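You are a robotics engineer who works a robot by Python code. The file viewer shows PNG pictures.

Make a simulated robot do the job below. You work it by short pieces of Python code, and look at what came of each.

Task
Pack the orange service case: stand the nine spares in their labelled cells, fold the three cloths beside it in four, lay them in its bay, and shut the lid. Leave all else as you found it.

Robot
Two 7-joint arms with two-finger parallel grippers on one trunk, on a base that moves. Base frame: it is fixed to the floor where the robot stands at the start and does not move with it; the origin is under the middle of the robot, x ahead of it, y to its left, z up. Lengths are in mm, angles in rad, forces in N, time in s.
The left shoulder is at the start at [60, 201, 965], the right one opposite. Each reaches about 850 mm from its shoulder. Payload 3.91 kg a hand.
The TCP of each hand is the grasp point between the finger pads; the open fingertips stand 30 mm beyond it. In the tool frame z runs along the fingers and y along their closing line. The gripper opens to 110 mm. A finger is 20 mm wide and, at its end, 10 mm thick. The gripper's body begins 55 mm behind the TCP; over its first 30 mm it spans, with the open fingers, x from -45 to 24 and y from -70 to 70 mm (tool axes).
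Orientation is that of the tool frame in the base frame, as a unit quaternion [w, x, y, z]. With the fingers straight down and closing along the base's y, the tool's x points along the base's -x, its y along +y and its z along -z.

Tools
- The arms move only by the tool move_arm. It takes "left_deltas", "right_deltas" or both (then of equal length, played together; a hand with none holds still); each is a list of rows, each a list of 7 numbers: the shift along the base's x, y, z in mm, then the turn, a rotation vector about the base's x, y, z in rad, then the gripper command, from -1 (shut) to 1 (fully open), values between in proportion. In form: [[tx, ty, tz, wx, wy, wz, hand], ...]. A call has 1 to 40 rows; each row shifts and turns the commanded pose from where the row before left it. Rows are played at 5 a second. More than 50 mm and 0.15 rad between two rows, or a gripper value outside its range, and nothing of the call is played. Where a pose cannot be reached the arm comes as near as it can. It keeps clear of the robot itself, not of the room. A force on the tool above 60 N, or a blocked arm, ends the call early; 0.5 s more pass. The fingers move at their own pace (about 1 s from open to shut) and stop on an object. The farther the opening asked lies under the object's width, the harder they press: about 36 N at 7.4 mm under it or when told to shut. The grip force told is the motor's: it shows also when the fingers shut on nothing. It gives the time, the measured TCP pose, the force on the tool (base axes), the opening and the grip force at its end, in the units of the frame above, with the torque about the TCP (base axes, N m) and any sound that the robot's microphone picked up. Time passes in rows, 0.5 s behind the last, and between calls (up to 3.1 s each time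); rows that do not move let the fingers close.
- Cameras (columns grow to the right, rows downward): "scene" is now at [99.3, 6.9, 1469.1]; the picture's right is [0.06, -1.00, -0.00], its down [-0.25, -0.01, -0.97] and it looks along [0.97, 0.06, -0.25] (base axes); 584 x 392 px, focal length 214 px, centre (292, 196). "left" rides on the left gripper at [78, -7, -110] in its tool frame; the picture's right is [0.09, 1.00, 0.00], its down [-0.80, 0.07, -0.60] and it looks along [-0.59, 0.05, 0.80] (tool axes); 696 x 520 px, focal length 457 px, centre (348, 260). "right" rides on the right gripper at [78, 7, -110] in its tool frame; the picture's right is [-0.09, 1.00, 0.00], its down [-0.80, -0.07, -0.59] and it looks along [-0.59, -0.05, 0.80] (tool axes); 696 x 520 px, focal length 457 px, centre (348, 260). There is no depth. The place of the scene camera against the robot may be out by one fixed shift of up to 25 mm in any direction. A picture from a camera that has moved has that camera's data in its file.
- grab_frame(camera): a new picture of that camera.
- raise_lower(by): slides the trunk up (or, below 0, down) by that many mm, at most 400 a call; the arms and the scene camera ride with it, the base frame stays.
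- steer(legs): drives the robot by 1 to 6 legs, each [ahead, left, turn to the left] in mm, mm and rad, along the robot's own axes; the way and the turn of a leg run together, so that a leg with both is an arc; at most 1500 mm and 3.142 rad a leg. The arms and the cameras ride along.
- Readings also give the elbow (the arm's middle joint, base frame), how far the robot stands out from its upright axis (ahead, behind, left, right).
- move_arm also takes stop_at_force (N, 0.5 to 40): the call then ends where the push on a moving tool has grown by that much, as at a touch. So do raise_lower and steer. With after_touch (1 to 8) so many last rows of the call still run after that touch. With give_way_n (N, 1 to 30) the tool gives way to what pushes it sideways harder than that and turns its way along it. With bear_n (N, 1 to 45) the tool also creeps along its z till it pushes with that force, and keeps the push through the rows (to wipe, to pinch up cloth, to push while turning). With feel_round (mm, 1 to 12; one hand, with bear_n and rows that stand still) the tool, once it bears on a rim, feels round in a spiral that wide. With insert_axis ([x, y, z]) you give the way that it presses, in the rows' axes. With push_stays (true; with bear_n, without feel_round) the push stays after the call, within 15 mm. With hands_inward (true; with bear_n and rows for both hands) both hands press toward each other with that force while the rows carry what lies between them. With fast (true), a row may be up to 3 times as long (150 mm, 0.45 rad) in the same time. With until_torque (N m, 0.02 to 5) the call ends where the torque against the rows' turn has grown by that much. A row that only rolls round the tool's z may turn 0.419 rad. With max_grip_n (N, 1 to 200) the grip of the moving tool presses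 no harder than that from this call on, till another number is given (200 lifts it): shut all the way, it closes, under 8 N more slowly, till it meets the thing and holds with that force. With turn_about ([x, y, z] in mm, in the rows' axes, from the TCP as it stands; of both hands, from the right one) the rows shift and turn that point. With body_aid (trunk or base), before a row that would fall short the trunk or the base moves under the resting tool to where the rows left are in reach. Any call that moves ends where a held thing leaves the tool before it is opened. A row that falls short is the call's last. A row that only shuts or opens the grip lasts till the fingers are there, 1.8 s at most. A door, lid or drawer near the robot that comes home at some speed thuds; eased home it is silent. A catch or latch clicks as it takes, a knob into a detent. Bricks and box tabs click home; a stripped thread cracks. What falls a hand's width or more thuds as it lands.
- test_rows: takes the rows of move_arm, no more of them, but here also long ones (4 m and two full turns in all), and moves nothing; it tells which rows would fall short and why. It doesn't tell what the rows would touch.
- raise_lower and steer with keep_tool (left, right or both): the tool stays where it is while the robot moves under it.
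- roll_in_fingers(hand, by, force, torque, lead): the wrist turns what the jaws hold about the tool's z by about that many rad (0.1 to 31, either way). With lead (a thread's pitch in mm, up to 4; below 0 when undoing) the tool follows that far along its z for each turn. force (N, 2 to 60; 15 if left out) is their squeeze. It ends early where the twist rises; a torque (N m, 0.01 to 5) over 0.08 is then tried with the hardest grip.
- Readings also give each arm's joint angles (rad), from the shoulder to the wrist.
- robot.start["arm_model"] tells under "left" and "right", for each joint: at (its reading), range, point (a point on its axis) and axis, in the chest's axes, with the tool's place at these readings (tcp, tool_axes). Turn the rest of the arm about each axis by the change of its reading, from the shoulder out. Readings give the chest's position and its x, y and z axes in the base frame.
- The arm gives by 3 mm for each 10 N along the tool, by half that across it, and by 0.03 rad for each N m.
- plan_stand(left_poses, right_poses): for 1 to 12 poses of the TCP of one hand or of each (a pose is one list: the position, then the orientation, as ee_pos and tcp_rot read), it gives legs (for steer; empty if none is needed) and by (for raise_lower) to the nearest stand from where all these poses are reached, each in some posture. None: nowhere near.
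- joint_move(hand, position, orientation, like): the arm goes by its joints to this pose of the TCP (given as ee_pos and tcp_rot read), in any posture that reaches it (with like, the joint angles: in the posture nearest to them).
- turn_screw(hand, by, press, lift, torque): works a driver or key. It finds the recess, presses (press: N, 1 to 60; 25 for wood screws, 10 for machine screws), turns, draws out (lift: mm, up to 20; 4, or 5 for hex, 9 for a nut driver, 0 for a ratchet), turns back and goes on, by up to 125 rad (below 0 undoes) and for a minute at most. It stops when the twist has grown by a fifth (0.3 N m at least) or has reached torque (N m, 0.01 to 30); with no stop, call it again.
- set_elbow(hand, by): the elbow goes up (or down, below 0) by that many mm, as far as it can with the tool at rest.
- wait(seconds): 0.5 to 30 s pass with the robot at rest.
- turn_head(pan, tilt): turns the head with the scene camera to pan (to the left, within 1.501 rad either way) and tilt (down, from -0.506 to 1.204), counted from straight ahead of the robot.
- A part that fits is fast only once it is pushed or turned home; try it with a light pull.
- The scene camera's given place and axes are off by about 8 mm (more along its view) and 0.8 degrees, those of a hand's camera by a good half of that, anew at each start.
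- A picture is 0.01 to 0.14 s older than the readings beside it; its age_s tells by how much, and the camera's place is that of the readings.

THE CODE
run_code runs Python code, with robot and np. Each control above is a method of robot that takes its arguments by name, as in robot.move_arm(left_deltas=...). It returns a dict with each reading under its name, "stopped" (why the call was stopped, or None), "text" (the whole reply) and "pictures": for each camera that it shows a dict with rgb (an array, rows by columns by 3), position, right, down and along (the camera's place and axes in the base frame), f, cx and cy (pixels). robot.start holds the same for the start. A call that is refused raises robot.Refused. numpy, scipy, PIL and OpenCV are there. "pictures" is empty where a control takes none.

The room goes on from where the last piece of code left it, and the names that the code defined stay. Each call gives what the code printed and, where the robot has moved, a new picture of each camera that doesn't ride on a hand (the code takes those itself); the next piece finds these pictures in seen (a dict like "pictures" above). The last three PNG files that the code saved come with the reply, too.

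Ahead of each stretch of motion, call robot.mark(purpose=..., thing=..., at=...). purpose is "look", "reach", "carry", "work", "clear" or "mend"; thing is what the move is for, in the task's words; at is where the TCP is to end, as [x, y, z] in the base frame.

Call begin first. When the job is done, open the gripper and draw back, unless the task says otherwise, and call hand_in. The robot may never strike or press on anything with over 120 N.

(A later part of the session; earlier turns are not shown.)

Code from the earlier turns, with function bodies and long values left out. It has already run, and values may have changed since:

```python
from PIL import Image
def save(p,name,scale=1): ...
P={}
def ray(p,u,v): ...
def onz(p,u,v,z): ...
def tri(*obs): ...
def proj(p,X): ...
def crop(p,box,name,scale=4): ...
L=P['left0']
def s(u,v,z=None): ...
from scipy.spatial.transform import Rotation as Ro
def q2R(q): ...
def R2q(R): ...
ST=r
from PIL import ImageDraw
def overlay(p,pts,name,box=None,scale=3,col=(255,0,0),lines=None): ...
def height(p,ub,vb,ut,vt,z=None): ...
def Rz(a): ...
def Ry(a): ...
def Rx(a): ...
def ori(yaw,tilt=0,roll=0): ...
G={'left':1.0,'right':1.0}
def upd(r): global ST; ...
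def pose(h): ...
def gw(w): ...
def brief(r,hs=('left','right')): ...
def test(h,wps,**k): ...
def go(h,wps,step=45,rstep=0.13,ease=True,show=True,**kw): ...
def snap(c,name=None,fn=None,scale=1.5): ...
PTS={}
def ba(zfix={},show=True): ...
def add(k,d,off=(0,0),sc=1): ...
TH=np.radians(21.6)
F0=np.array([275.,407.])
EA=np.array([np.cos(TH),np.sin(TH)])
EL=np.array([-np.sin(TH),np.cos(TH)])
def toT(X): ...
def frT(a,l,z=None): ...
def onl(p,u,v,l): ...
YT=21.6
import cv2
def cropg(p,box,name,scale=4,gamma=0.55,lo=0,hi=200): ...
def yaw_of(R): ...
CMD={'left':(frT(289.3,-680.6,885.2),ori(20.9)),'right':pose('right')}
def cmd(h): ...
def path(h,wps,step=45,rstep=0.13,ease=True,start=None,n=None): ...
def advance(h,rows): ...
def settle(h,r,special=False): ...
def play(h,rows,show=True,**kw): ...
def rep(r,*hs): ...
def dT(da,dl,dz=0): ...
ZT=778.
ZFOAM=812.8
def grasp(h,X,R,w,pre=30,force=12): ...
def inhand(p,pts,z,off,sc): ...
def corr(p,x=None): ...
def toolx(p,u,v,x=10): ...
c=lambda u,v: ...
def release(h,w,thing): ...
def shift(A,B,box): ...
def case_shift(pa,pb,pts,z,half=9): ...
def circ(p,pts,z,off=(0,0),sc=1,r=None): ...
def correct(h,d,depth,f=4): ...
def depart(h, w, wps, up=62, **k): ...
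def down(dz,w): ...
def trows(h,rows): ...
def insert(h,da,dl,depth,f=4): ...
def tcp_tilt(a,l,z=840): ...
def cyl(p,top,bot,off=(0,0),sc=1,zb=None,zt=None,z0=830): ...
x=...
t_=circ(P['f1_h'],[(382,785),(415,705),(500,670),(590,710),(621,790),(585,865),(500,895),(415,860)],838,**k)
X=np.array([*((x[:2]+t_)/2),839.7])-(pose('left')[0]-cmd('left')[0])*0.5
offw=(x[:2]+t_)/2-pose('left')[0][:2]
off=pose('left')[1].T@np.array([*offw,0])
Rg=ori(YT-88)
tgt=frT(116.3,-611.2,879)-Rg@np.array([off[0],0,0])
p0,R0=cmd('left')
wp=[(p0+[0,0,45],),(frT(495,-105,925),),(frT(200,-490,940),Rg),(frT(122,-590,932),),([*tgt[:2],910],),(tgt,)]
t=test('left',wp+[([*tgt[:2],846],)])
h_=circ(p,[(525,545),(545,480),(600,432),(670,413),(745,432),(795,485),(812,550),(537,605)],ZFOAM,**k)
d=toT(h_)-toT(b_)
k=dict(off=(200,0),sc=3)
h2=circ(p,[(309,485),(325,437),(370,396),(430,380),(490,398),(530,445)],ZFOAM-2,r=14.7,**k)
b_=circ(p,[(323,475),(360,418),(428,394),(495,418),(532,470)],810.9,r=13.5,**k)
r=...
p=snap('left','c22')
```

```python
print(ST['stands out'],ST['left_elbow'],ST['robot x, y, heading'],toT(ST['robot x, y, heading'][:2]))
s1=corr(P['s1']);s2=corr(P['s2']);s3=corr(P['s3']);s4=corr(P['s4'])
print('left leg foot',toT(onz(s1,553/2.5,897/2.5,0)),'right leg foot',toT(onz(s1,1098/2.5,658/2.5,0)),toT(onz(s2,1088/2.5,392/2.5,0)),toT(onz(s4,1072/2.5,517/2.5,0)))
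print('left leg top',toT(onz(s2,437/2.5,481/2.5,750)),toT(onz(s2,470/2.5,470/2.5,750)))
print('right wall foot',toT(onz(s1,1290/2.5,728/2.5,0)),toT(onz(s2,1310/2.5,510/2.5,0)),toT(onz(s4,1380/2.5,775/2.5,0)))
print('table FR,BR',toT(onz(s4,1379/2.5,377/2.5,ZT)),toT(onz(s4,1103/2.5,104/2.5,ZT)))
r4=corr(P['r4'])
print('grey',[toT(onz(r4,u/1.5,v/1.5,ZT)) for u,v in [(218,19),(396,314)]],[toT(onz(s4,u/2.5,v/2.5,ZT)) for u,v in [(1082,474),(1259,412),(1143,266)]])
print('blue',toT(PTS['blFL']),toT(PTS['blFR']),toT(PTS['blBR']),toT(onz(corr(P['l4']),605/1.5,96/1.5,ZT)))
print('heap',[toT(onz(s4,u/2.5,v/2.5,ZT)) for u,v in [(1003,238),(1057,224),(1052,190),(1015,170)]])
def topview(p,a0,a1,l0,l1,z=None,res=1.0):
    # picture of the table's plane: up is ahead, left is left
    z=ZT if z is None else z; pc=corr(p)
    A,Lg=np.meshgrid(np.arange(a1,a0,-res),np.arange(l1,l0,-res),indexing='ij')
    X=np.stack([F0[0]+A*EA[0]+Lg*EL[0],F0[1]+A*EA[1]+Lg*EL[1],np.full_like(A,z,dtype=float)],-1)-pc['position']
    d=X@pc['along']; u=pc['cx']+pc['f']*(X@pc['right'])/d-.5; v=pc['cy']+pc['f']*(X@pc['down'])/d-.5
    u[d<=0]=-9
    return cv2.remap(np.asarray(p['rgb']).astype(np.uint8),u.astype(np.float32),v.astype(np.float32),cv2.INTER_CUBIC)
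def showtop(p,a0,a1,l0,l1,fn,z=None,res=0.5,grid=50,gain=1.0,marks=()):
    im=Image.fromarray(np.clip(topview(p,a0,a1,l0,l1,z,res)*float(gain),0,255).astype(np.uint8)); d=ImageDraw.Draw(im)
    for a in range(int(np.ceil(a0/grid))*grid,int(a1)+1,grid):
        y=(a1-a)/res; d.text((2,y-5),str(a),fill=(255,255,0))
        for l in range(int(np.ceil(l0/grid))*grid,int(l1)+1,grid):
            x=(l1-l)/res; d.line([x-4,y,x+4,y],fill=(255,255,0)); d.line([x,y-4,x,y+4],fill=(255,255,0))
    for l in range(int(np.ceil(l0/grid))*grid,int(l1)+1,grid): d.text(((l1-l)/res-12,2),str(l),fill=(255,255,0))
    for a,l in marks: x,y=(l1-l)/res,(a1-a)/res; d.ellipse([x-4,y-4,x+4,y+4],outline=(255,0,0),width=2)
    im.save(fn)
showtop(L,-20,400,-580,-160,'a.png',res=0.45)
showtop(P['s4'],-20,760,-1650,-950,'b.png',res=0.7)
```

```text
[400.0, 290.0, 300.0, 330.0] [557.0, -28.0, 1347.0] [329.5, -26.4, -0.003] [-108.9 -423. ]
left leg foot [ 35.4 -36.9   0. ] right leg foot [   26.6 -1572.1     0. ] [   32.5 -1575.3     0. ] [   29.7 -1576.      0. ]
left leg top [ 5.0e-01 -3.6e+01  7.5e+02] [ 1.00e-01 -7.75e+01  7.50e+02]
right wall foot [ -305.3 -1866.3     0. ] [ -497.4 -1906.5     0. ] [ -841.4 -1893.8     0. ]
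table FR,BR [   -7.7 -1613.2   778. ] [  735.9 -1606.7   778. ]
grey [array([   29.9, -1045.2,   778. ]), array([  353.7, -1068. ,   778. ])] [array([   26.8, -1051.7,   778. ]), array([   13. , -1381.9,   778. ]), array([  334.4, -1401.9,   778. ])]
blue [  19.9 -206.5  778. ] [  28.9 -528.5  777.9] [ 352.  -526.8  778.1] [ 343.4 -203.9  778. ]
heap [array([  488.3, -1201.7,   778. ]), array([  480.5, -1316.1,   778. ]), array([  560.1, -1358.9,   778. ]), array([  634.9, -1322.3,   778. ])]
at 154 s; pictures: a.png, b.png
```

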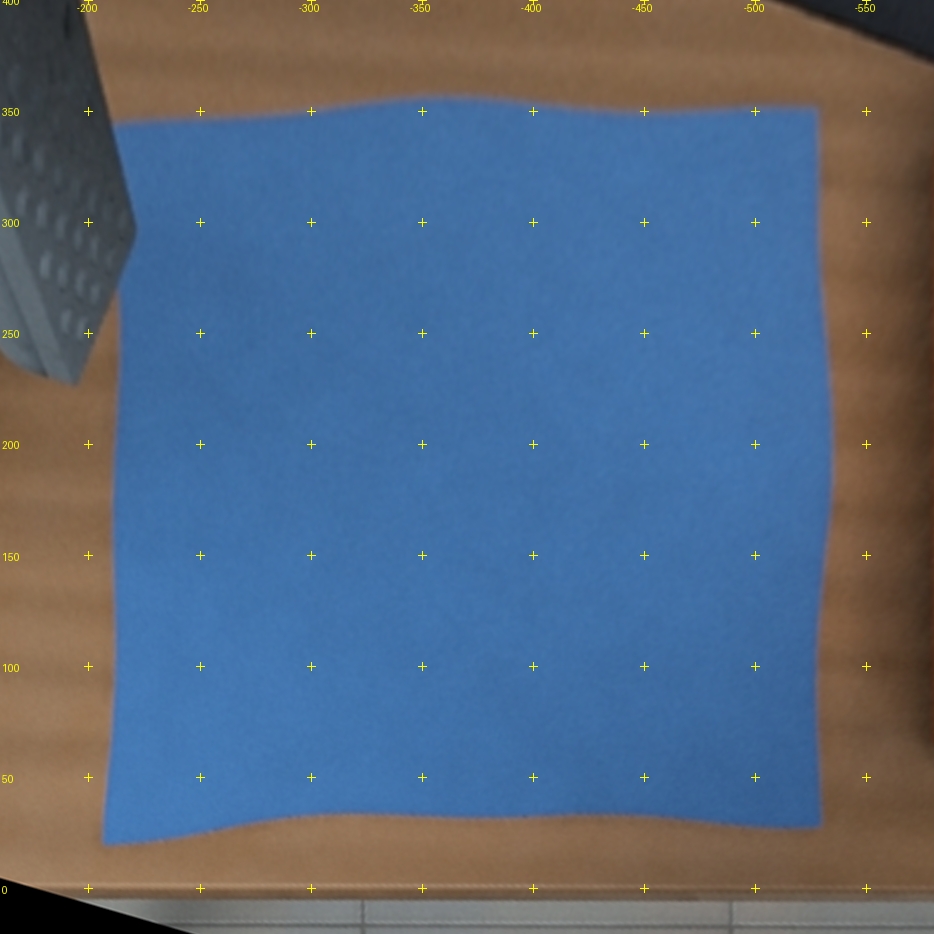

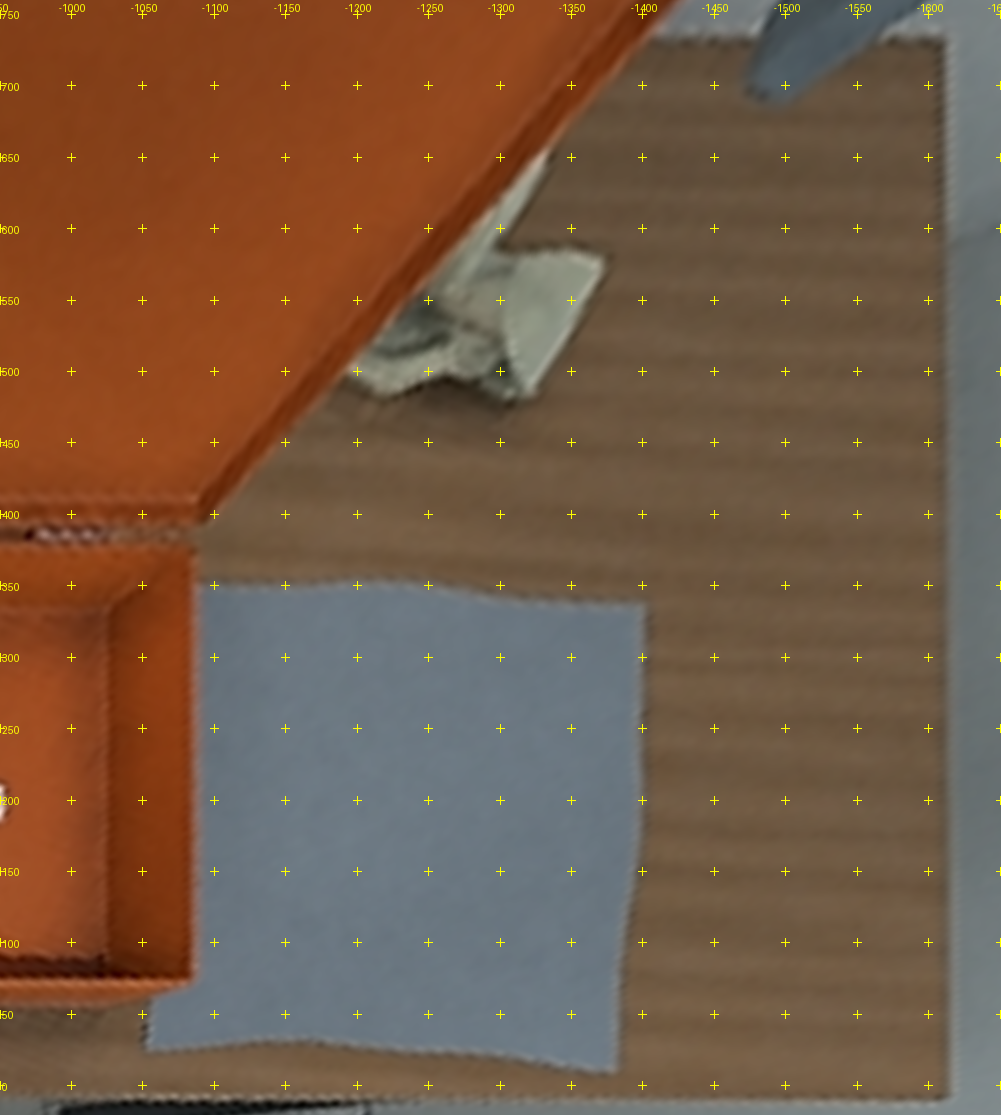

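```python
def path2(wps,step=45,rstep=0.13,ease=True,start=None,n=None):
    # wps: list of dict(left=(pos,R,width), right=(...)); both hands pass their points together
    K={}
    for h in('left','right'):
        p,R=cmd(h) if start is None else start[h][:2]; g=G[h] if start is None else start[h][2]
        K[h]=[(np.array(p,float),R,g)]
        for w in wps:
            w=tuple(w.get(h,()));w=w+(None,)*(3-len(w)); k=K[h][-1]
            K[h].append((k[0] if w[0] is None else np.array(w[0],float),k[1] if w[1] is None else w[1],k[2] if w[2] is None else gw(w[2])))
    cost=[max(max(np.linalg.norm(K[h][i+1][0]-K[h][i][0])/wps[i].get('step',step),Ro.from_matrix(K[h][i+1][1]@K[h][i][1].T).magnitude()/rstep,1e-6) for h in K) for i in range(len(wps))]
    T=np.r_[0,np.cumsum(cost)]
    N=n or int(np.ceil(T[-1]+(1.0 if ease and T[-1]>1 else 0)-1e-6)) or 1
    wts=np.ones(N)
    if ease and N>2: wts[0]=.55;wts[-1]=.45
    ts=np.cumsum(wts)/wts.sum()*T[-1]; out={}
    for h in K:
        rows=[];pp,RR=K[h][0][:2]
        for t in ts:
            i=max(min(np.searchsorted(T,t-1e-9)-1,len(cost)-1),0); f=np.clip((t-T[i])/cost[i],0,1); a,b=K[h][i],K[h][i+1]
            pn=a[0]+f*(b[0]-a[0]); Rn=Ro.from_rotvec(f*Ro.from_matrix(b[1]@a[1].T).as_rotvec()).as_matrix()@a[1]
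            rows.append([*map(float,pn-pp),*map(float,Ro.from_matrix(Rn@RR.T).as_rotvec()),float(a[2]+f*(b[2]-a[2]))]); pp,RR=pn,Rn
        out[h]=rows
    return out
def play2(rows,show=True,**kw):
    n=len(rows['left'])
    for i in range(0,n,40):
        r=upd(robot.move_arm(left_deltas=rows['left'][i:i+40],right_deltas=rows['right'][i:i+40],**kw))
        for h in('left','right'):
            G[h]=rows[h][i:i+40][-1][6]; advance(h,rows[h][i:i+40]); settle(h,r,'bear_n' in kw or 'give_way_n' in kw)
        if r['stopped']: break
    if show: rep(r,'left','right')
    return r
def go2(wps,step=45,rstep=0.13,ease=True,show=True,**kw): return play2(path2(wps,step,rstep,ease),show,**kw)
def base(): b=ST['robot x, y, heading']; return np.array(b[:2],float),b[2]
def test2(wps,stand=None):
    # one long row for each point; stand=(a,l,psi) tries the poses as from another place of the base
    if stand is not None:
        b,th=base(); bf=frT(*stand[:2]); thf=TH+np.radians(stand[2]); Q=Rz(th-thf)
        def tr(w):
            w=tuple(w)+(None,)*(3-len(w))
            return (None if w[0] is None else Q@(np.array(w[0],float)-[*bf,0])+[*b,0],None if w[1] is None else Q@w[1],w[2])
        wps=[{h:tr(w[h]) for h in w if h in('left','right')} for w in wps]
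    rows={h:[] for h in('left','right')}; stt={h:(*cmd(h),G[h]) for h in rows}
    for w in wps:
        x=path2([w],n=1,start=stt)
        for h in rows:
            q=x[h][0]; rows[h].append(q); stt[h]=(stt[h][0]+q[:3],Ro.from_rotvec(q[3:6]).as_matrix()@stt[h][1],q[6])
    return robot.test_rows(left_deltas=rows['left'],right_deltas=rows['right'])['text']
def tip(a,l,hgt,R): return frT(a,l,ZT+hgt)-30*R[:,2]
def rollT(R,axis,deg):
    ax=np.array([*(EA if axis=='a' else EL),0]); return Ro.from_rotvec(ax*np.radians(deg)).as_matrix()@R
RA=ori(YT)
print(rollT(RA,'a',-25)[:,2],EL)
def fold1_wps(an,af,l0,l1,l2,lean):
    W=lambda l,hg,R,w=None:dict(left=(tip(af,l,hg,R),R,w),right=(tip(an,l,hg,R),R,w))
    return [W(l0,100,RA,40),W(l0,0,RA),W(l1,165,RA),W((l1+l2)/2,90,rollT(RA,'a',lean/2)),W(l2,12,rollT(RA,'a',lean))]
pre=[dict(left=(frT(116,-610,940),)),]
for stand in [(-260,-400,0),(-260,-400,-10),(-270,-370,-8)]:
    w0=dict(left=(tip(336,-300,180,RA),RA),right=(frT(60,-600,1050),RA))
    print(stand,test2([w0]+fold1_wps(53,336,-369,-450,-290,-25),stand))
```

```text
[ 0.15557616 -0.39294052 -0.90630779] [-0.36812455  0.92977649]
(-260, -400, 0) every row is in reach
(-260, -400, -10) right hand would fall short: row 6 (row 6: the arm would meet the other arm; short by 48.0 mm and 0.087 rad; the last pose is in reach with the trunk moved by -300.0 mm; with body_aid the robot looks for a place from which the rows are in reach)
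(-270, -370, -8) left hand would fall short: row 6 (row 6: the arm would meet the other arm; short by 21.0 mm and 0.035 rad; another posture of the arm reaches the last pose; with body_aid the robot looks for a place from which the rows are in reach)
at 154 s; pictures: scene
```

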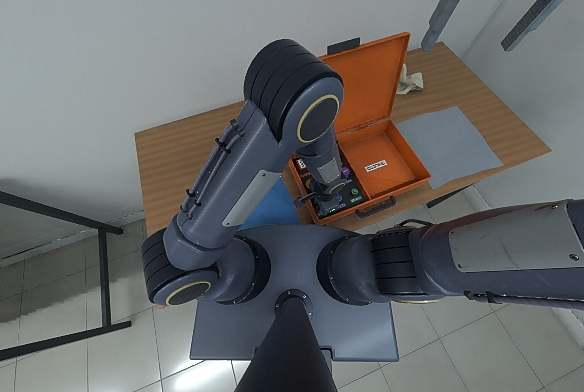

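```python
def leg_to(a,l,psi):
    b,th=base(); d=Rz(-th)[:2,:2]@(frT(a,l)-b); dth=TH+np.radians(psi)-th
    v=Rz(-dth/2)[:2,:2]@d/np.sinc(dth/2/np.pi)
    return [float(v[0]),float(v[1]),float(dth)]
def drive(a,l,psi,keep=None,**kw):
    b0,th0=base(); lg=leg_to(a,l,psi)
    r=upd(robot.steer(legs=[lg],**({'keep_tool':keep} if keep else {}),**kw))
    for h in('left','right'): CMD[h]=pose(h)
    b,th=base(); print('leg',np.round(lg,3),'now',toT(b),round(np.degrees(th-TH),2),'chest z',r['chest position'][2],r['stands out']); rep(r,'left','right'); return r
release('left',38,"second FEED tube")
X=tip(336,-369,100,RA)
robot.mark(purpose="reach",thing="blue cloth",at=tip(336,-369,0,RA).round().tolist())
wp=[(frT(150,-560,930),ori(YT-80),40),(frT(290,-420,930),ori(YT-25),40),(X,RA,40)]
rows=depart('left',38,wp); t=trows('left',rows); print(len(rows),t)
if 'every row' in t:
    r=play('left',rows)
    snap('scene','s6'); crop(P['s6'],(270,120,450,235),'a.png',7)
    r=drive(-260,-405,0,keep='left')
    snap('left','bl_l','left.png'); snap('right','bl_r','right.png')
```

```text
16 every row is in reach
left t 158.7 T [ 336.1 -370.3  907.6] err [ 0.6 -1.2 -0.4] rot [-0.2  0.2  0.2] yawT 0.2 F [-0.5, -0.3, 0.2] w 41.1 g 0.1 stopped None
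leg [-152.73   -10.903    0.38 ] now [-256.5 -405.8] 0.57 chest z 1138.2 [650.0, 290.0, 300.0, 330.0]
left t 162.5 T [ 338.3 -369.5  907.3] err [0. 0. 0.] rot [0. 0. 0.] yawT 0.1 F [-0.7, -0.3, 0.0] w 41.1 g 0.0 stopped None
right t 162.5 T [ 102.9 -665.4 1347.3] err [0. 0. 0.] rot [0. 0. 0.] yawT 0.3 F [0.2, -0.1, 0.3] w 110.1 g 0.0 stopped None
at 162 s; pictures: scene, a.png, left.png, right.png
```

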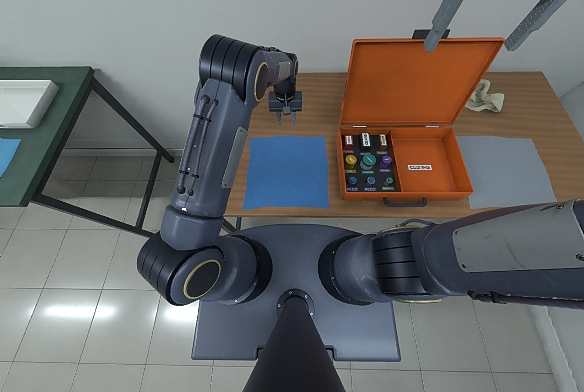

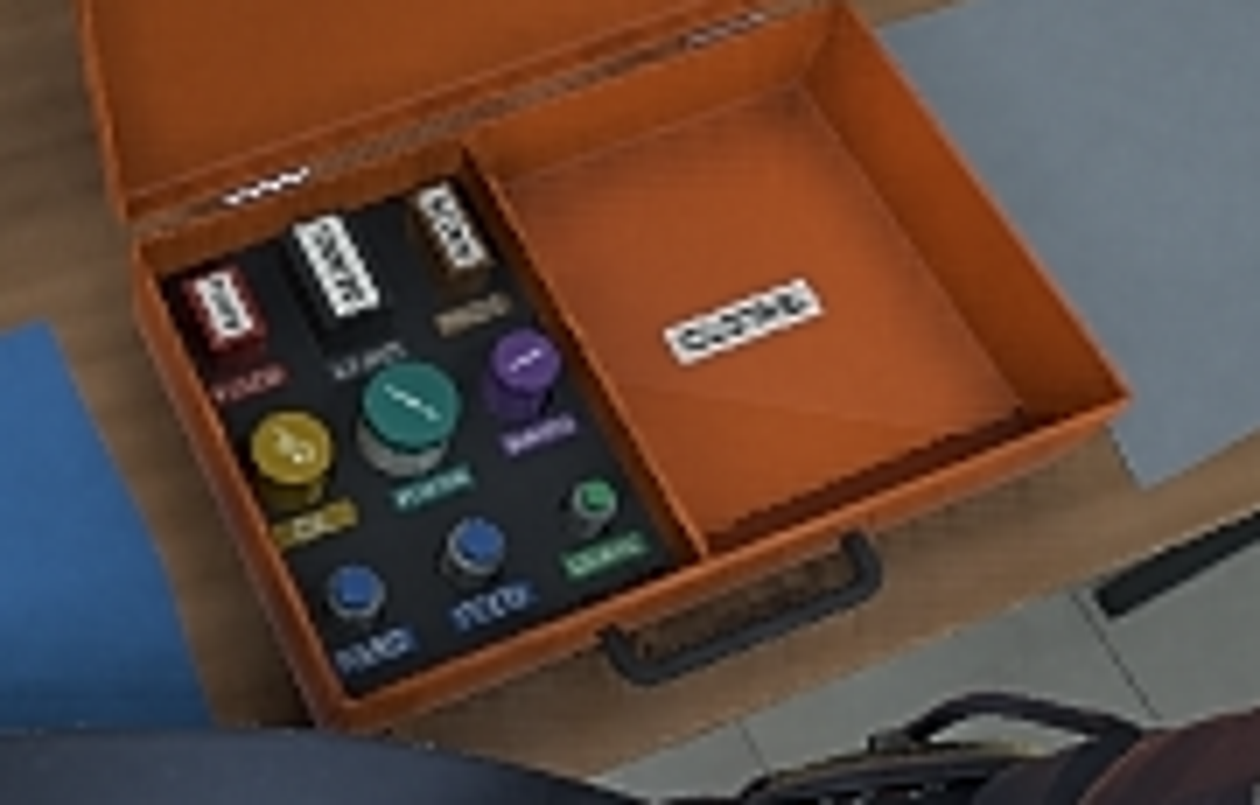

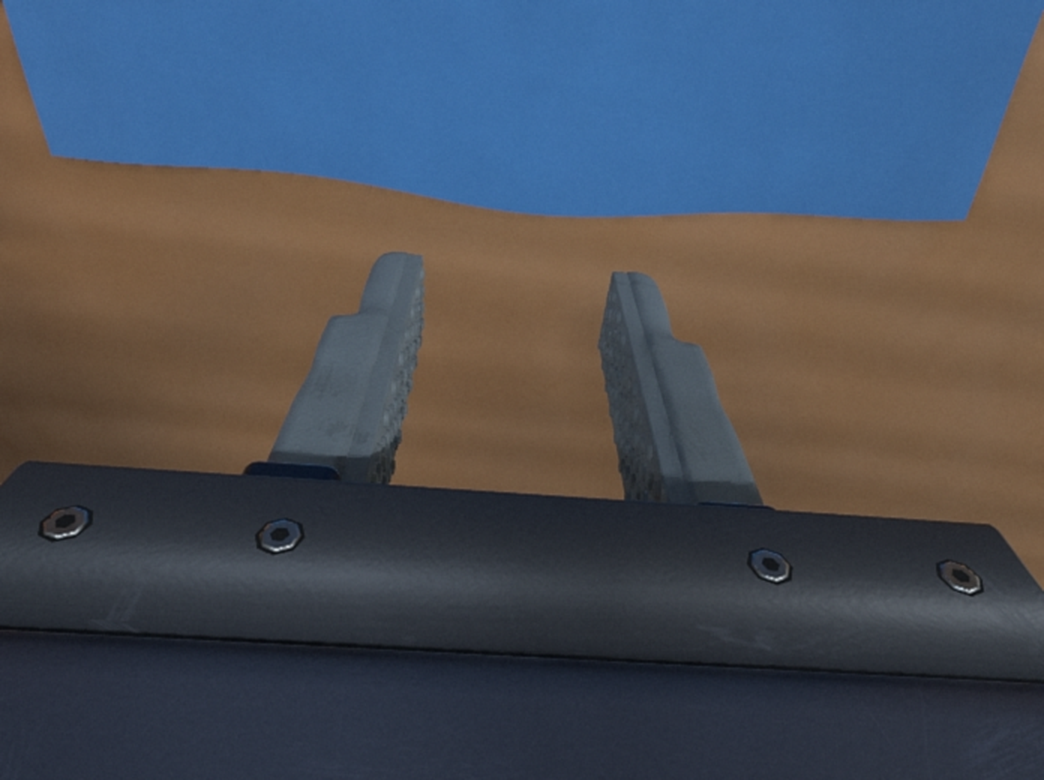

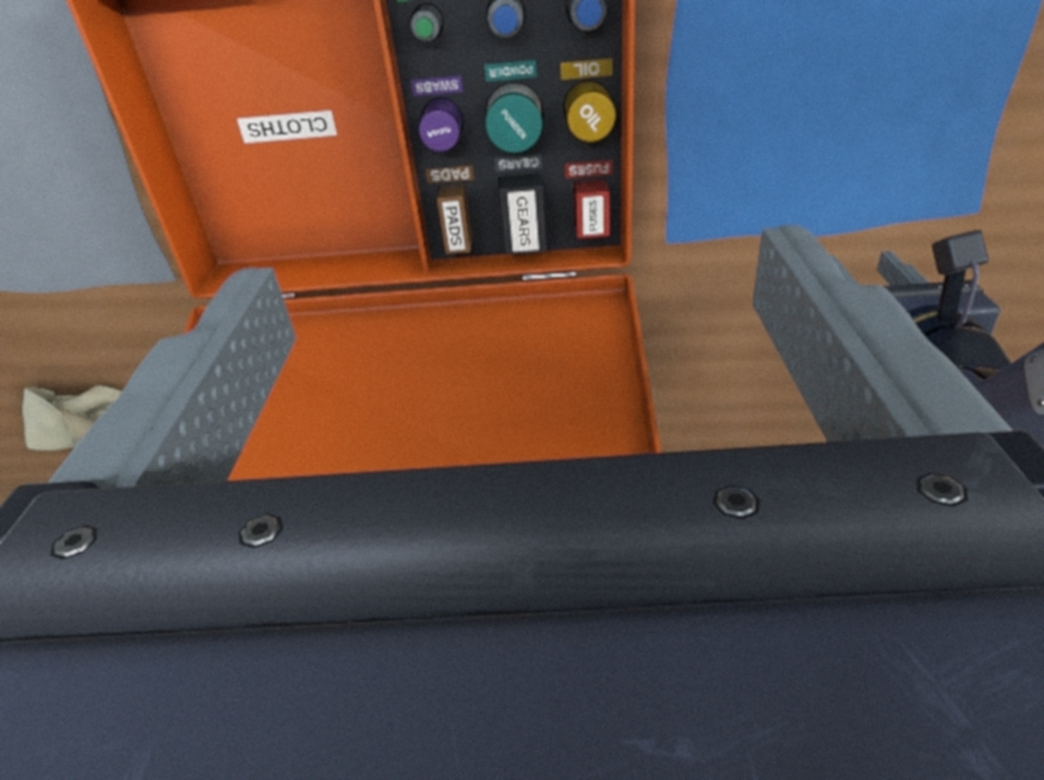

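```python
pc=corr(P['bl_l']); print([toT(onz(pc,u/1.5,v/1.5,ZT)) for u,v in [(51,155),(968,221),(510,212)]])
robot.mark(purpose="reach",thing="blue cloth",at=tip(53,-369,0,RA).round().tolist())
wps=[dict(right=(frT(85,-480,1080),RA,60),left=(tip(336,-368,90,RA),RA,40)),
     dict(right=(tip(53,-369,70,RA),RA,40),left=(tip(335,-368,50,RA),)),
     dict(right=(tip(53,-369,25,RA),),left=(tip(335,-368,25,RA),)),
     dict(right=(tip(53,-369,4,RA),),left=(tip(335,-368,4,RA),),step=18)]
print(test2(wps+fold1_wps(53,335,-369,-470,-310,-20)[1:]))
rows=path2(wps); t=robot.test_rows(left_deltas=rows['left'],right_deltas=rows['right'])['text']; print(len(rows['left']),t)
if 'every row' in t:
    r=play2(rows); print(r['left_elbow'],r['right_elbow'])
    snap('left','bl_l2','left.png',1.2); snap('right','bl_r2','right.png',1.2)
```

```text
[array([ 351.4, -528.3,  778. ]), array([ 344.2, -202.9,  778. ]), array([ 356.7, -370. ,  778. ])]
every row is in reach
16 every row is in reach
left t 166.6 T [ 334.5 -367.   812.3] err [-0.8  0.7  0.3] rot [-0.1 -0.   0.1] yawT 0.1 F [-0.1, -0.5, 0.1] w 41.1 g 0.2 stopped None
right t 166.6 T [  51.3 -367.8  812.1] err [-2.   0.5  0.1] rot [ 0.2 -0.2 -0. ] yawT -0.0 F [0.2, 0.0, 1.9] w 39.7 g 0.1 stopped None
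[489.0, 157.0, 1228.0] [379.0, 50.0, 1319.0]
at 167 s; pictures: scene, left.png, right.png
```

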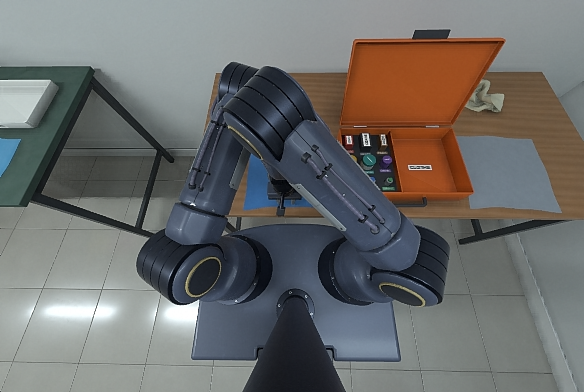

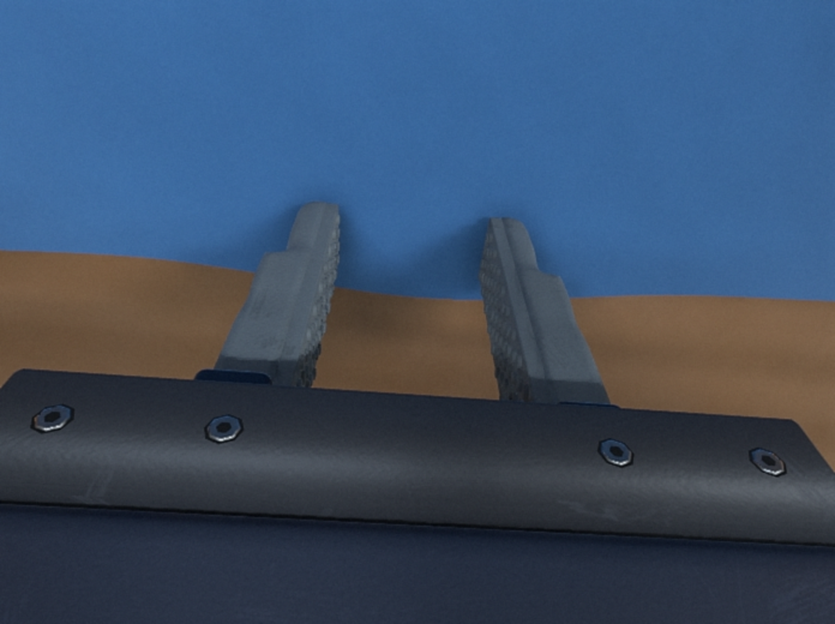

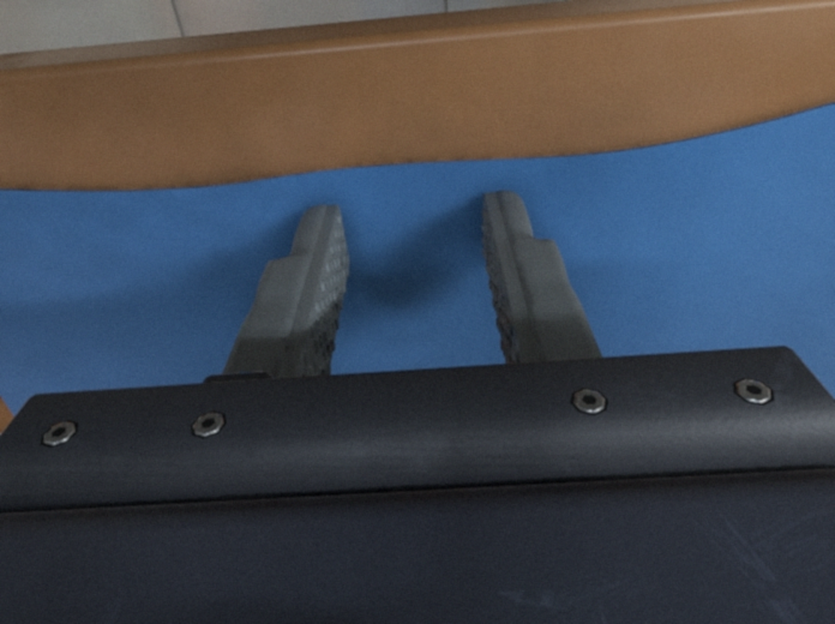

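```python
def pinch_rows(w0,nstill=4,n=8):
    return [[0,0,0,0,0,0,gw(w0)]]*nstill+[[0,0,0,0,0,0,gw(w0*(1-(i+1)/n))] for i in range(n)]+[[0,0,0,0,0,0,-1]]
robot.mark(purpose="work",thing="blue cloth",at=tip(53,-369,0,RA).round().tolist())
pr=pinch_rows(40)
r=play2(dict(left=pr,right=pr),bear_n=8,max_grip_n=200)
snap('left','bl_l3','left.png',1.5); snap('right','bl_r3','right.png',1.5)
```

```text
left t 171.5 T [ 335.2 -367.2  811.3] err [0. 0. 0.] rot [0. 0. 0.] yawT -0.0 F [-0.5, -0.1, 7.6] w 2.2 g 35.7 stopped None
right t 171.5 T [  52.5 -367.   811.7] err [0. 0. 0.] rot [0. 0. 0.] yawT -0.0 F [0.5, -0.9, 8.2] w 2.2 g 36.4 stopped None
at 172 s; pictures: scene, left.png, right.png
```

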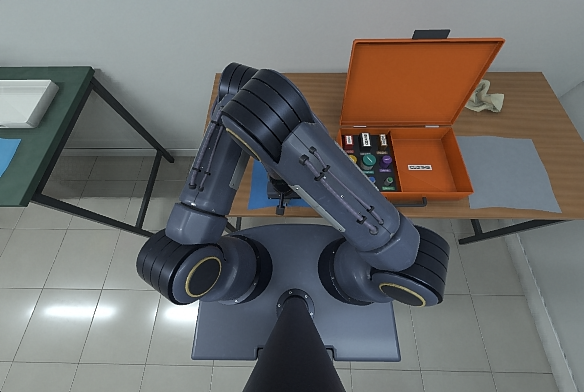

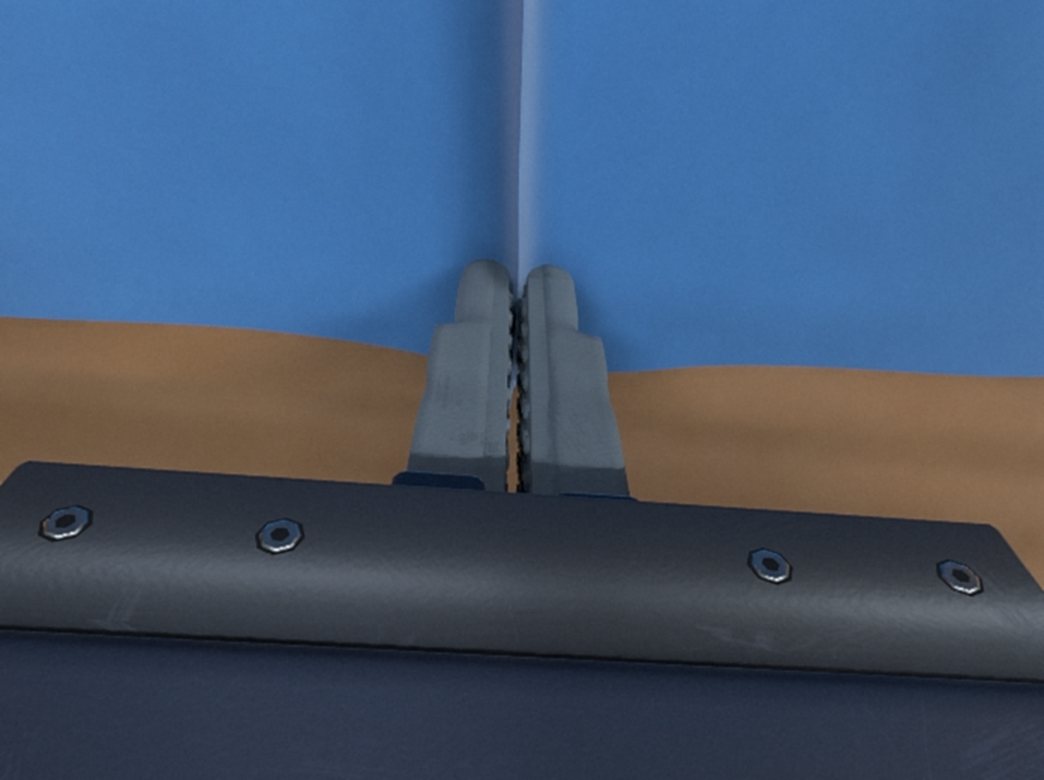

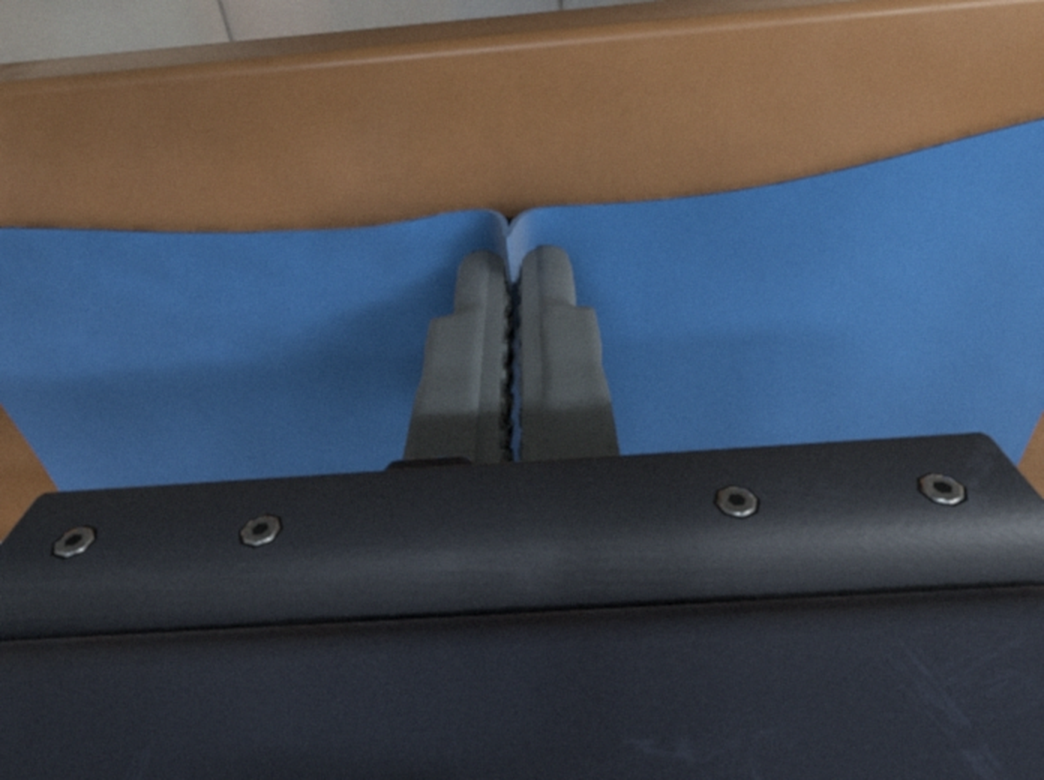

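```python
ZC=811.5
def tip(a,l,hgt,R): return frT(a,l,ZC-30+hgt)-30*R[:,2]
def W1(an,af,l,hg,R,w=None,**k): return dict(left=(tip(af,l,hg,R),R,w),right=(tip(an,l,hg,R),R,w),**k)
an,af=52.3,335.4
robot.mark(purpose="work",thing="blue cloth",at=tip(an,-310,12,RA).round().tolist())
wps=[W1(an,af,-372,25,RA),W1(an,af,-440,105,RA),W1(an,af,-468,158,RA)]
rows=path2(wps,step=24); t=robot.test_rows(left_deltas=rows['left'],right_deltas=rows['right'])['text']; print(len(rows['left']),t)
if 'every row' in t:
    r=play2(rows)
    snap('left','bl_l4','left.png',1.3); snap('right','bl_r4','right.png',1.3)
```

```text
9 every row is in reach
left t 174.3 T [ 334.8 -468.   965.6] err [-0.5 -0.2 -3.9] rot [-0.3  0.5 -0. ] yawT -0.0 F [-0.7, -0.3, 0.1] w 2.4 g 36.0 stopped None
right t 174.3 T [  51.5 -468.3  967.5] err [-0.6 -0.5 -2. ] rot [ 0.3 -0.2 -0.1] yawT -0.1 F [0.5, 0.0, -0.1] w 2.2 g 36.0 stopped None
at 175 s; pictures: scene, left.png, right.png
```

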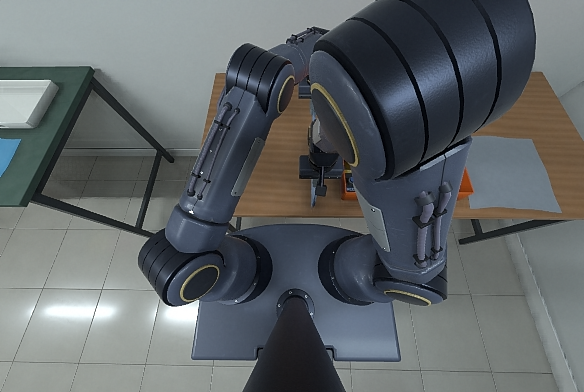

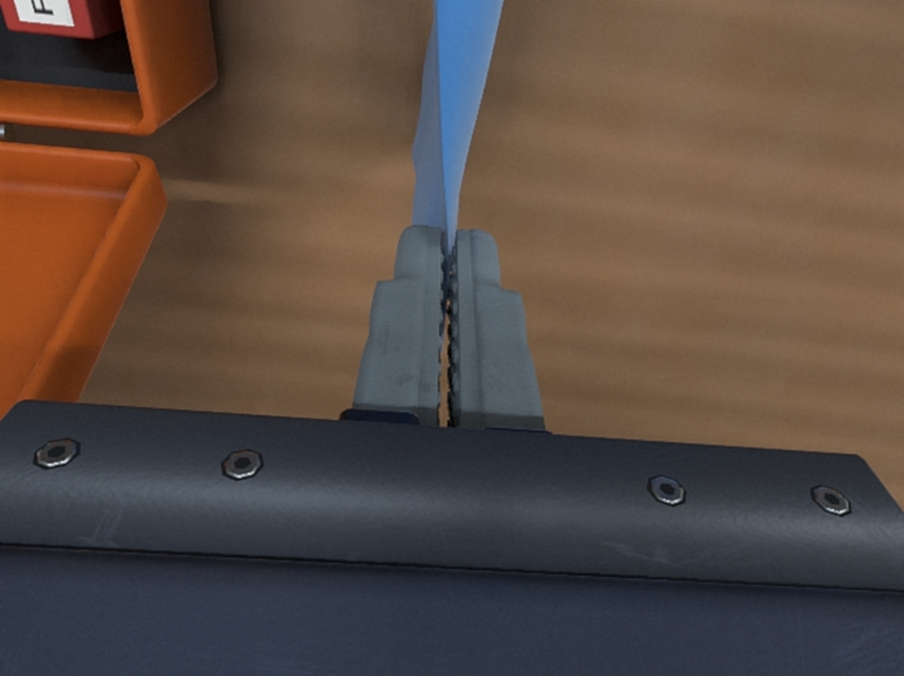

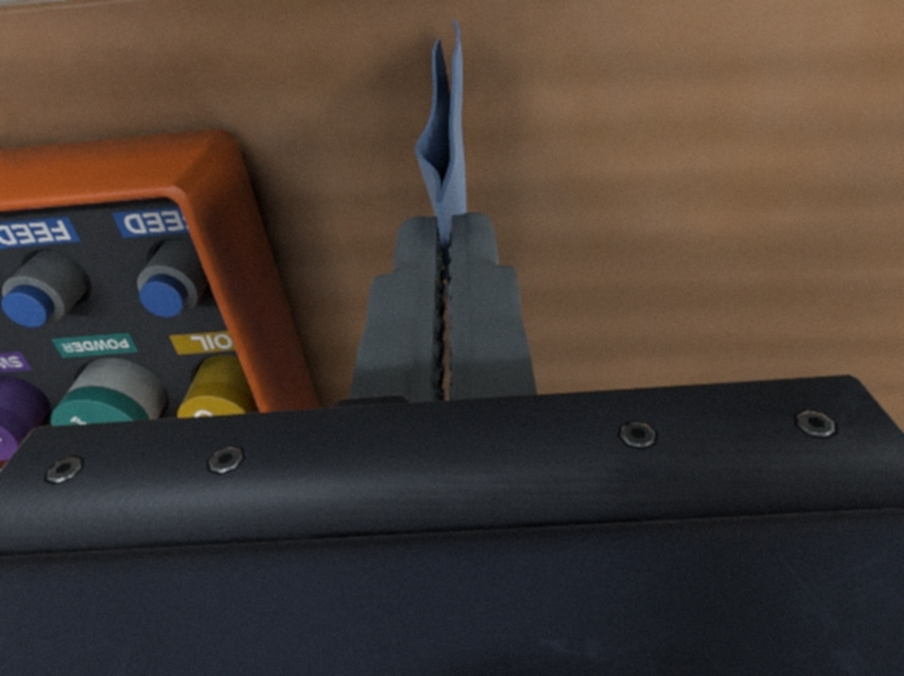

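```python
for h in('left','right'): CMD[h]=(np.array([*CMD[h][0][:2],pose(h)[0][2]]),CMD[h][1])
PROF=[(25,138,0),(70,108,.25),(115,68,.6),(148,30,.9),(165,9,1)]
def lay1(an,af,l0,sgn,lean,w=None): return [W1(an,af,l0+sgn*x,hg,rollT(RA,'a',-sgn*lean*f)) for x,hg,f in PROF]
for lean in (25,20,12,0):
    wps=lay1(an,af,-468,1,lean); rows=path2(wps,step=20)
    t=robot.test_rows(left_deltas=rows['left'],right_deltas=rows['right'])['text']; print(lean,len(rows['left']),t)
    if 'every row' in t: break
if 'every row' in t:
    r=play2(rows)
    snap('left','bl_l5','left.png',1.3); snap('right','bl_r5','right.png',1.3)
```

```text
25 13 left hand would fall short: row 12 (row 12: the arm would meet the other arm; short by 11.0 mm and 0.017 rad; another posture of the arm reaches the last pose; with body_aid the robot looks for a place from which the rows are in reach)
20 13 every row is in reach
left t 180.5 T [ 334.9 -292.2  818.5] err [-0.7  0.3 -0.2] rot [ 0.   0.4 -0.1] yawT -0.0 F [-0.9, -0.7, 0.0] w 2.4 g 35.9 stopped None
right t 180.5 T [  50.8 -293.   819.1] err [-1.3 -0.8  0.4] rot [0.4 0.  0.1] yawT 0.0 F [0.7, 0.4, 1.2] w 2.2 g 36.1 stopped None
at 181 s; pictures: scene, left.png, right.png
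```

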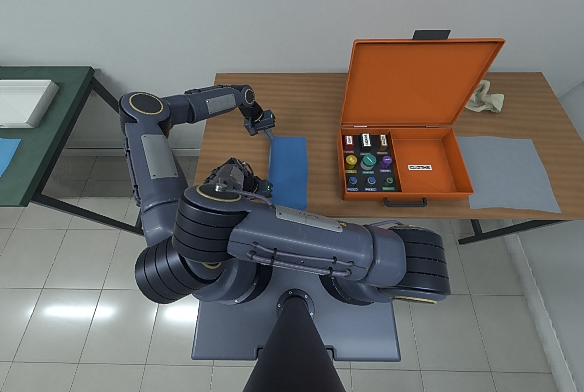

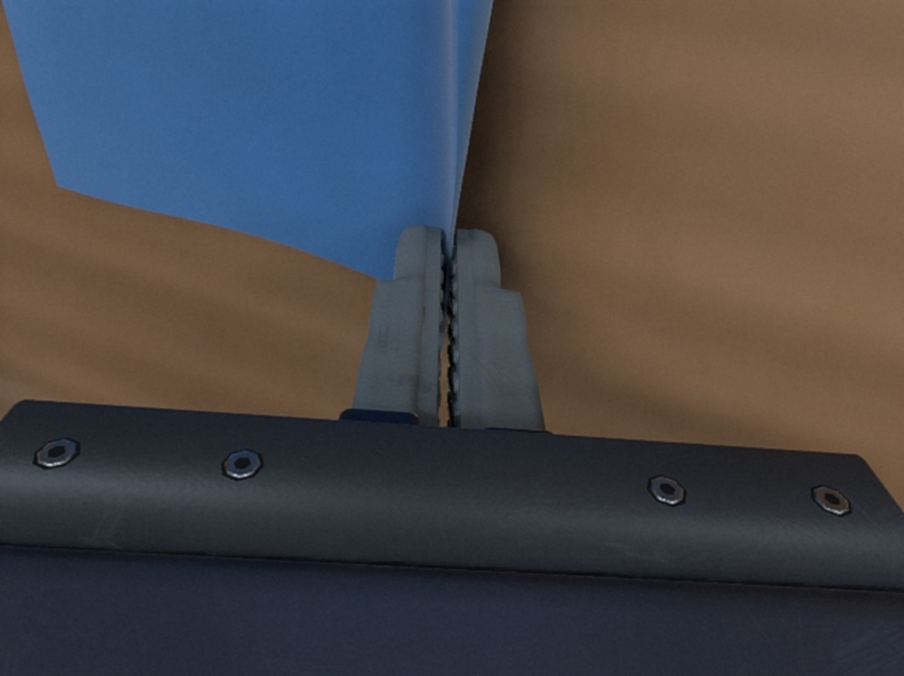

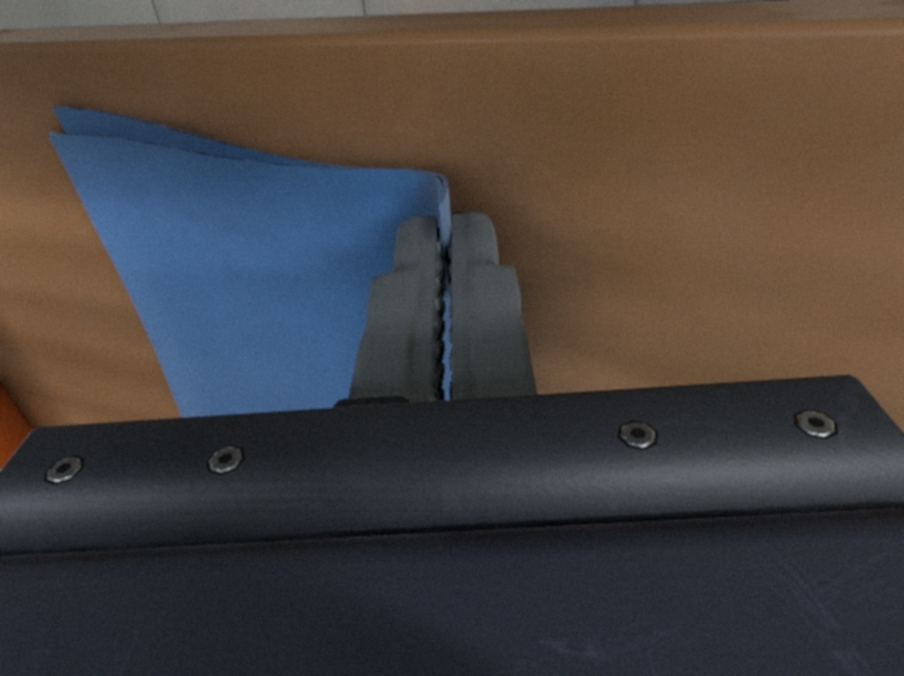

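```python
robot.mark(purpose="clear",thing="blue cloth",at=(cmd('right')[0]+[0,0,70]).round().tolist())
def letgo2(w=18,back=45):
    rows={}
    for h in('left','right'):
        z=cmd(h)[1][:,2]
        rows[h]=[[0,0,0,0,0,0,gw(w)]]*3+[[*(-z*back*f),0,0,0,gw(w)] for f in(.25,.4,.35)]
    return rows
rows=letgo2(); t=robot.test_rows(left_deltas=rows['left'],right_deltas=rows['right'])['text']; print(t)
r=play2(rows)
snap('left','bl_l6','left.png',1.3); snap('right','bl_r6','right.png',1.3); snap('scene','s7')
showtop(P['s7'],-20,400,-580,-160,'a.png',res=0.5)
```

```text
every row is in reach
left t 183.0 T [ 334.7 -276.8  861.6] err [-0.8  0.3  0.6] rot [ 0.   0.4 -0.1] yawT -0.0 F [-0.6, -0.1, -0.2] w 18.4 g 0.0 stopped None
right t 183.0 T [  51.1 -277.5  861.7] err [-1.  -0.6  0.7] rot [0.4 0.1 0. ] yawT 0.0 F [0.1, -0.2, 0.1] w 18.2 g 0.0 stopped None
at 183 s; pictures: scene, left.png, right.png, a.png
```

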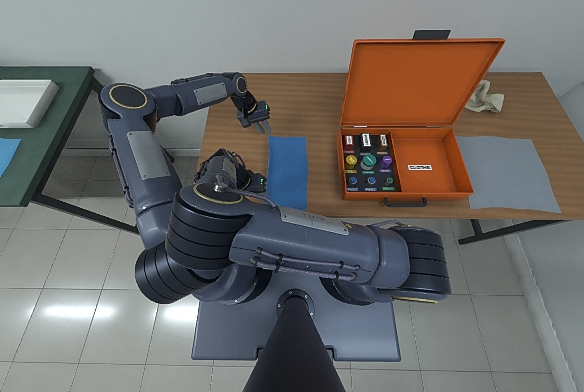

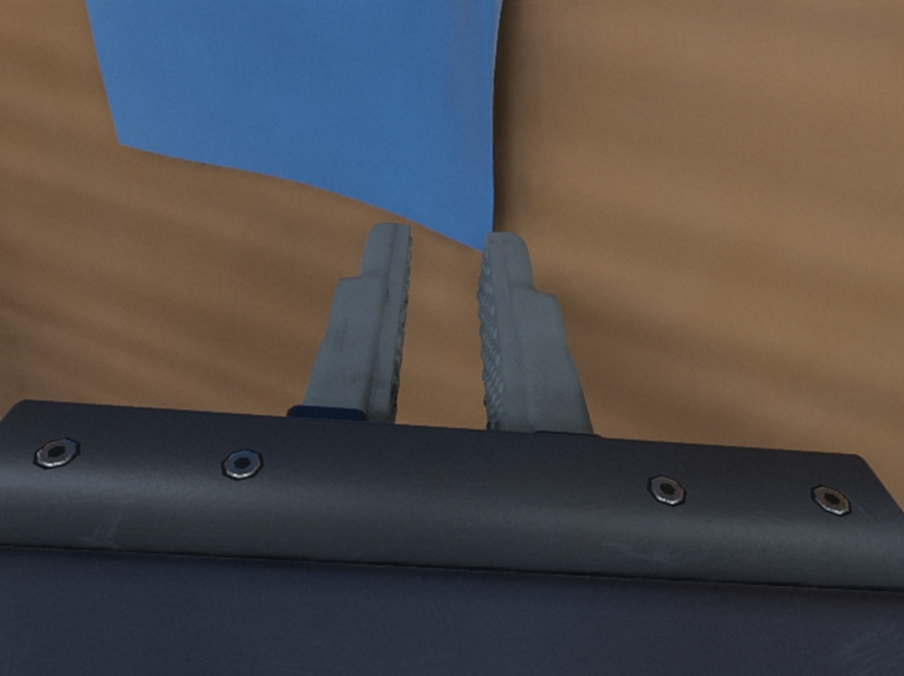

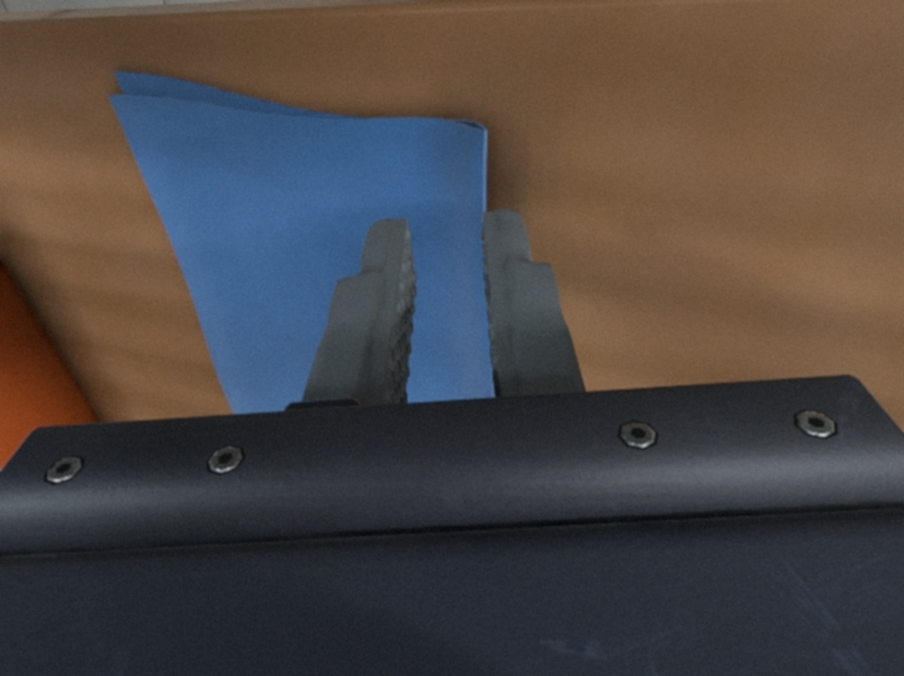

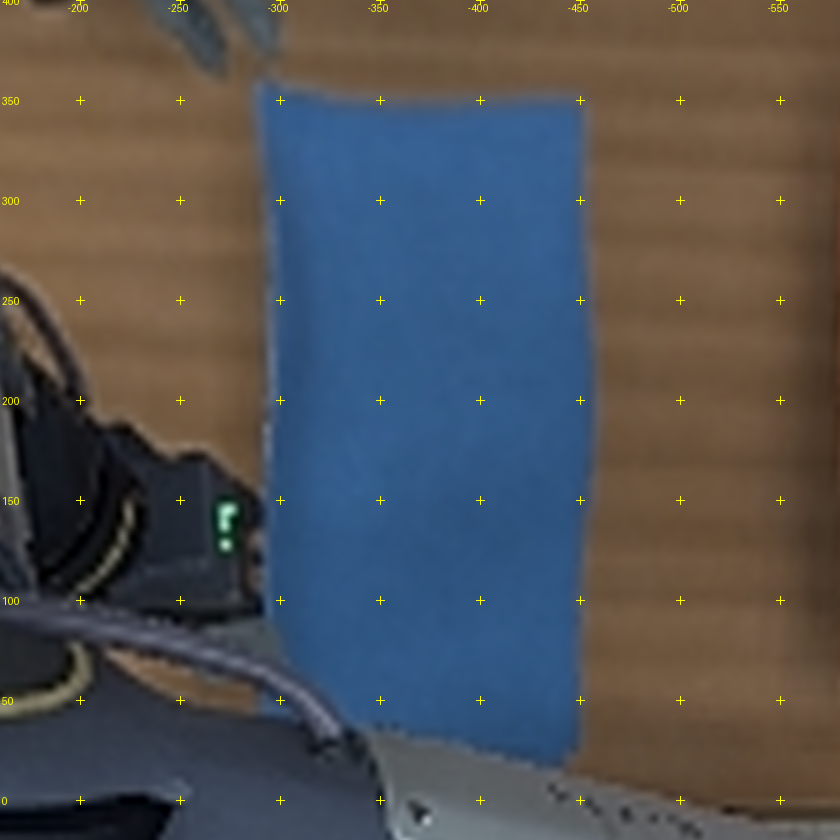

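```python
cropg(P['bl_r6'],(240,50,420,190),'a.png',7,0.8,0,200)
cropg(P['bl_l6'],(280,60,440,220),'b.png',6,0.8,0,200)
pr6,pl6=corr(P['bl_r6']),corr(P['bl_l6'])
print([toT(onz(pr6,u/1.3,v/1.3,780)) for u,v in [(114,71),(108,96),(487,127),(234,412)]])
print([toT(onz(pl6,u/1.3,v/1.3,780)) for u,v in [(120,143),(85,0),(490,254),(502,0)]])
for z in (780,790,800): print(z,toT(onz(pr6,487/1.3,127/1.3,z)),toT(onz(pl6,490/1.3,254/1.3,z)),toT(onz(pl6,496/1.3,60/1.3,z)))
```

```text
[array([  18.5, -439.8,  780. ]), array([  27.8, -448.1,  780. ]), array([  36.1, -292.1,  780. ]), array([ 201. , -451.2,  780. ])]
[array([ 349.1, -447.1,  780. ]), array([ 298. , -447.9,  780. ]), array([ 357.2, -287.5,  780. ]), array([ 278.5, -295. ,  780. ])]
780 [  36.1 -292.1  780. ] [ 357.2 -287.5  780. ] [ 294.1 -294.5  780. ]
790 [  32.8 -289.   790. ] [ 352.  -285.3  790. ] [ 292.2 -291.9  790. ]
800 [  29.5 -285.8  800. ] [ 346.7 -283.1  800. ] [ 290.3 -289.3  800. ]
at 183 s; pictures: a.png, b.png
```

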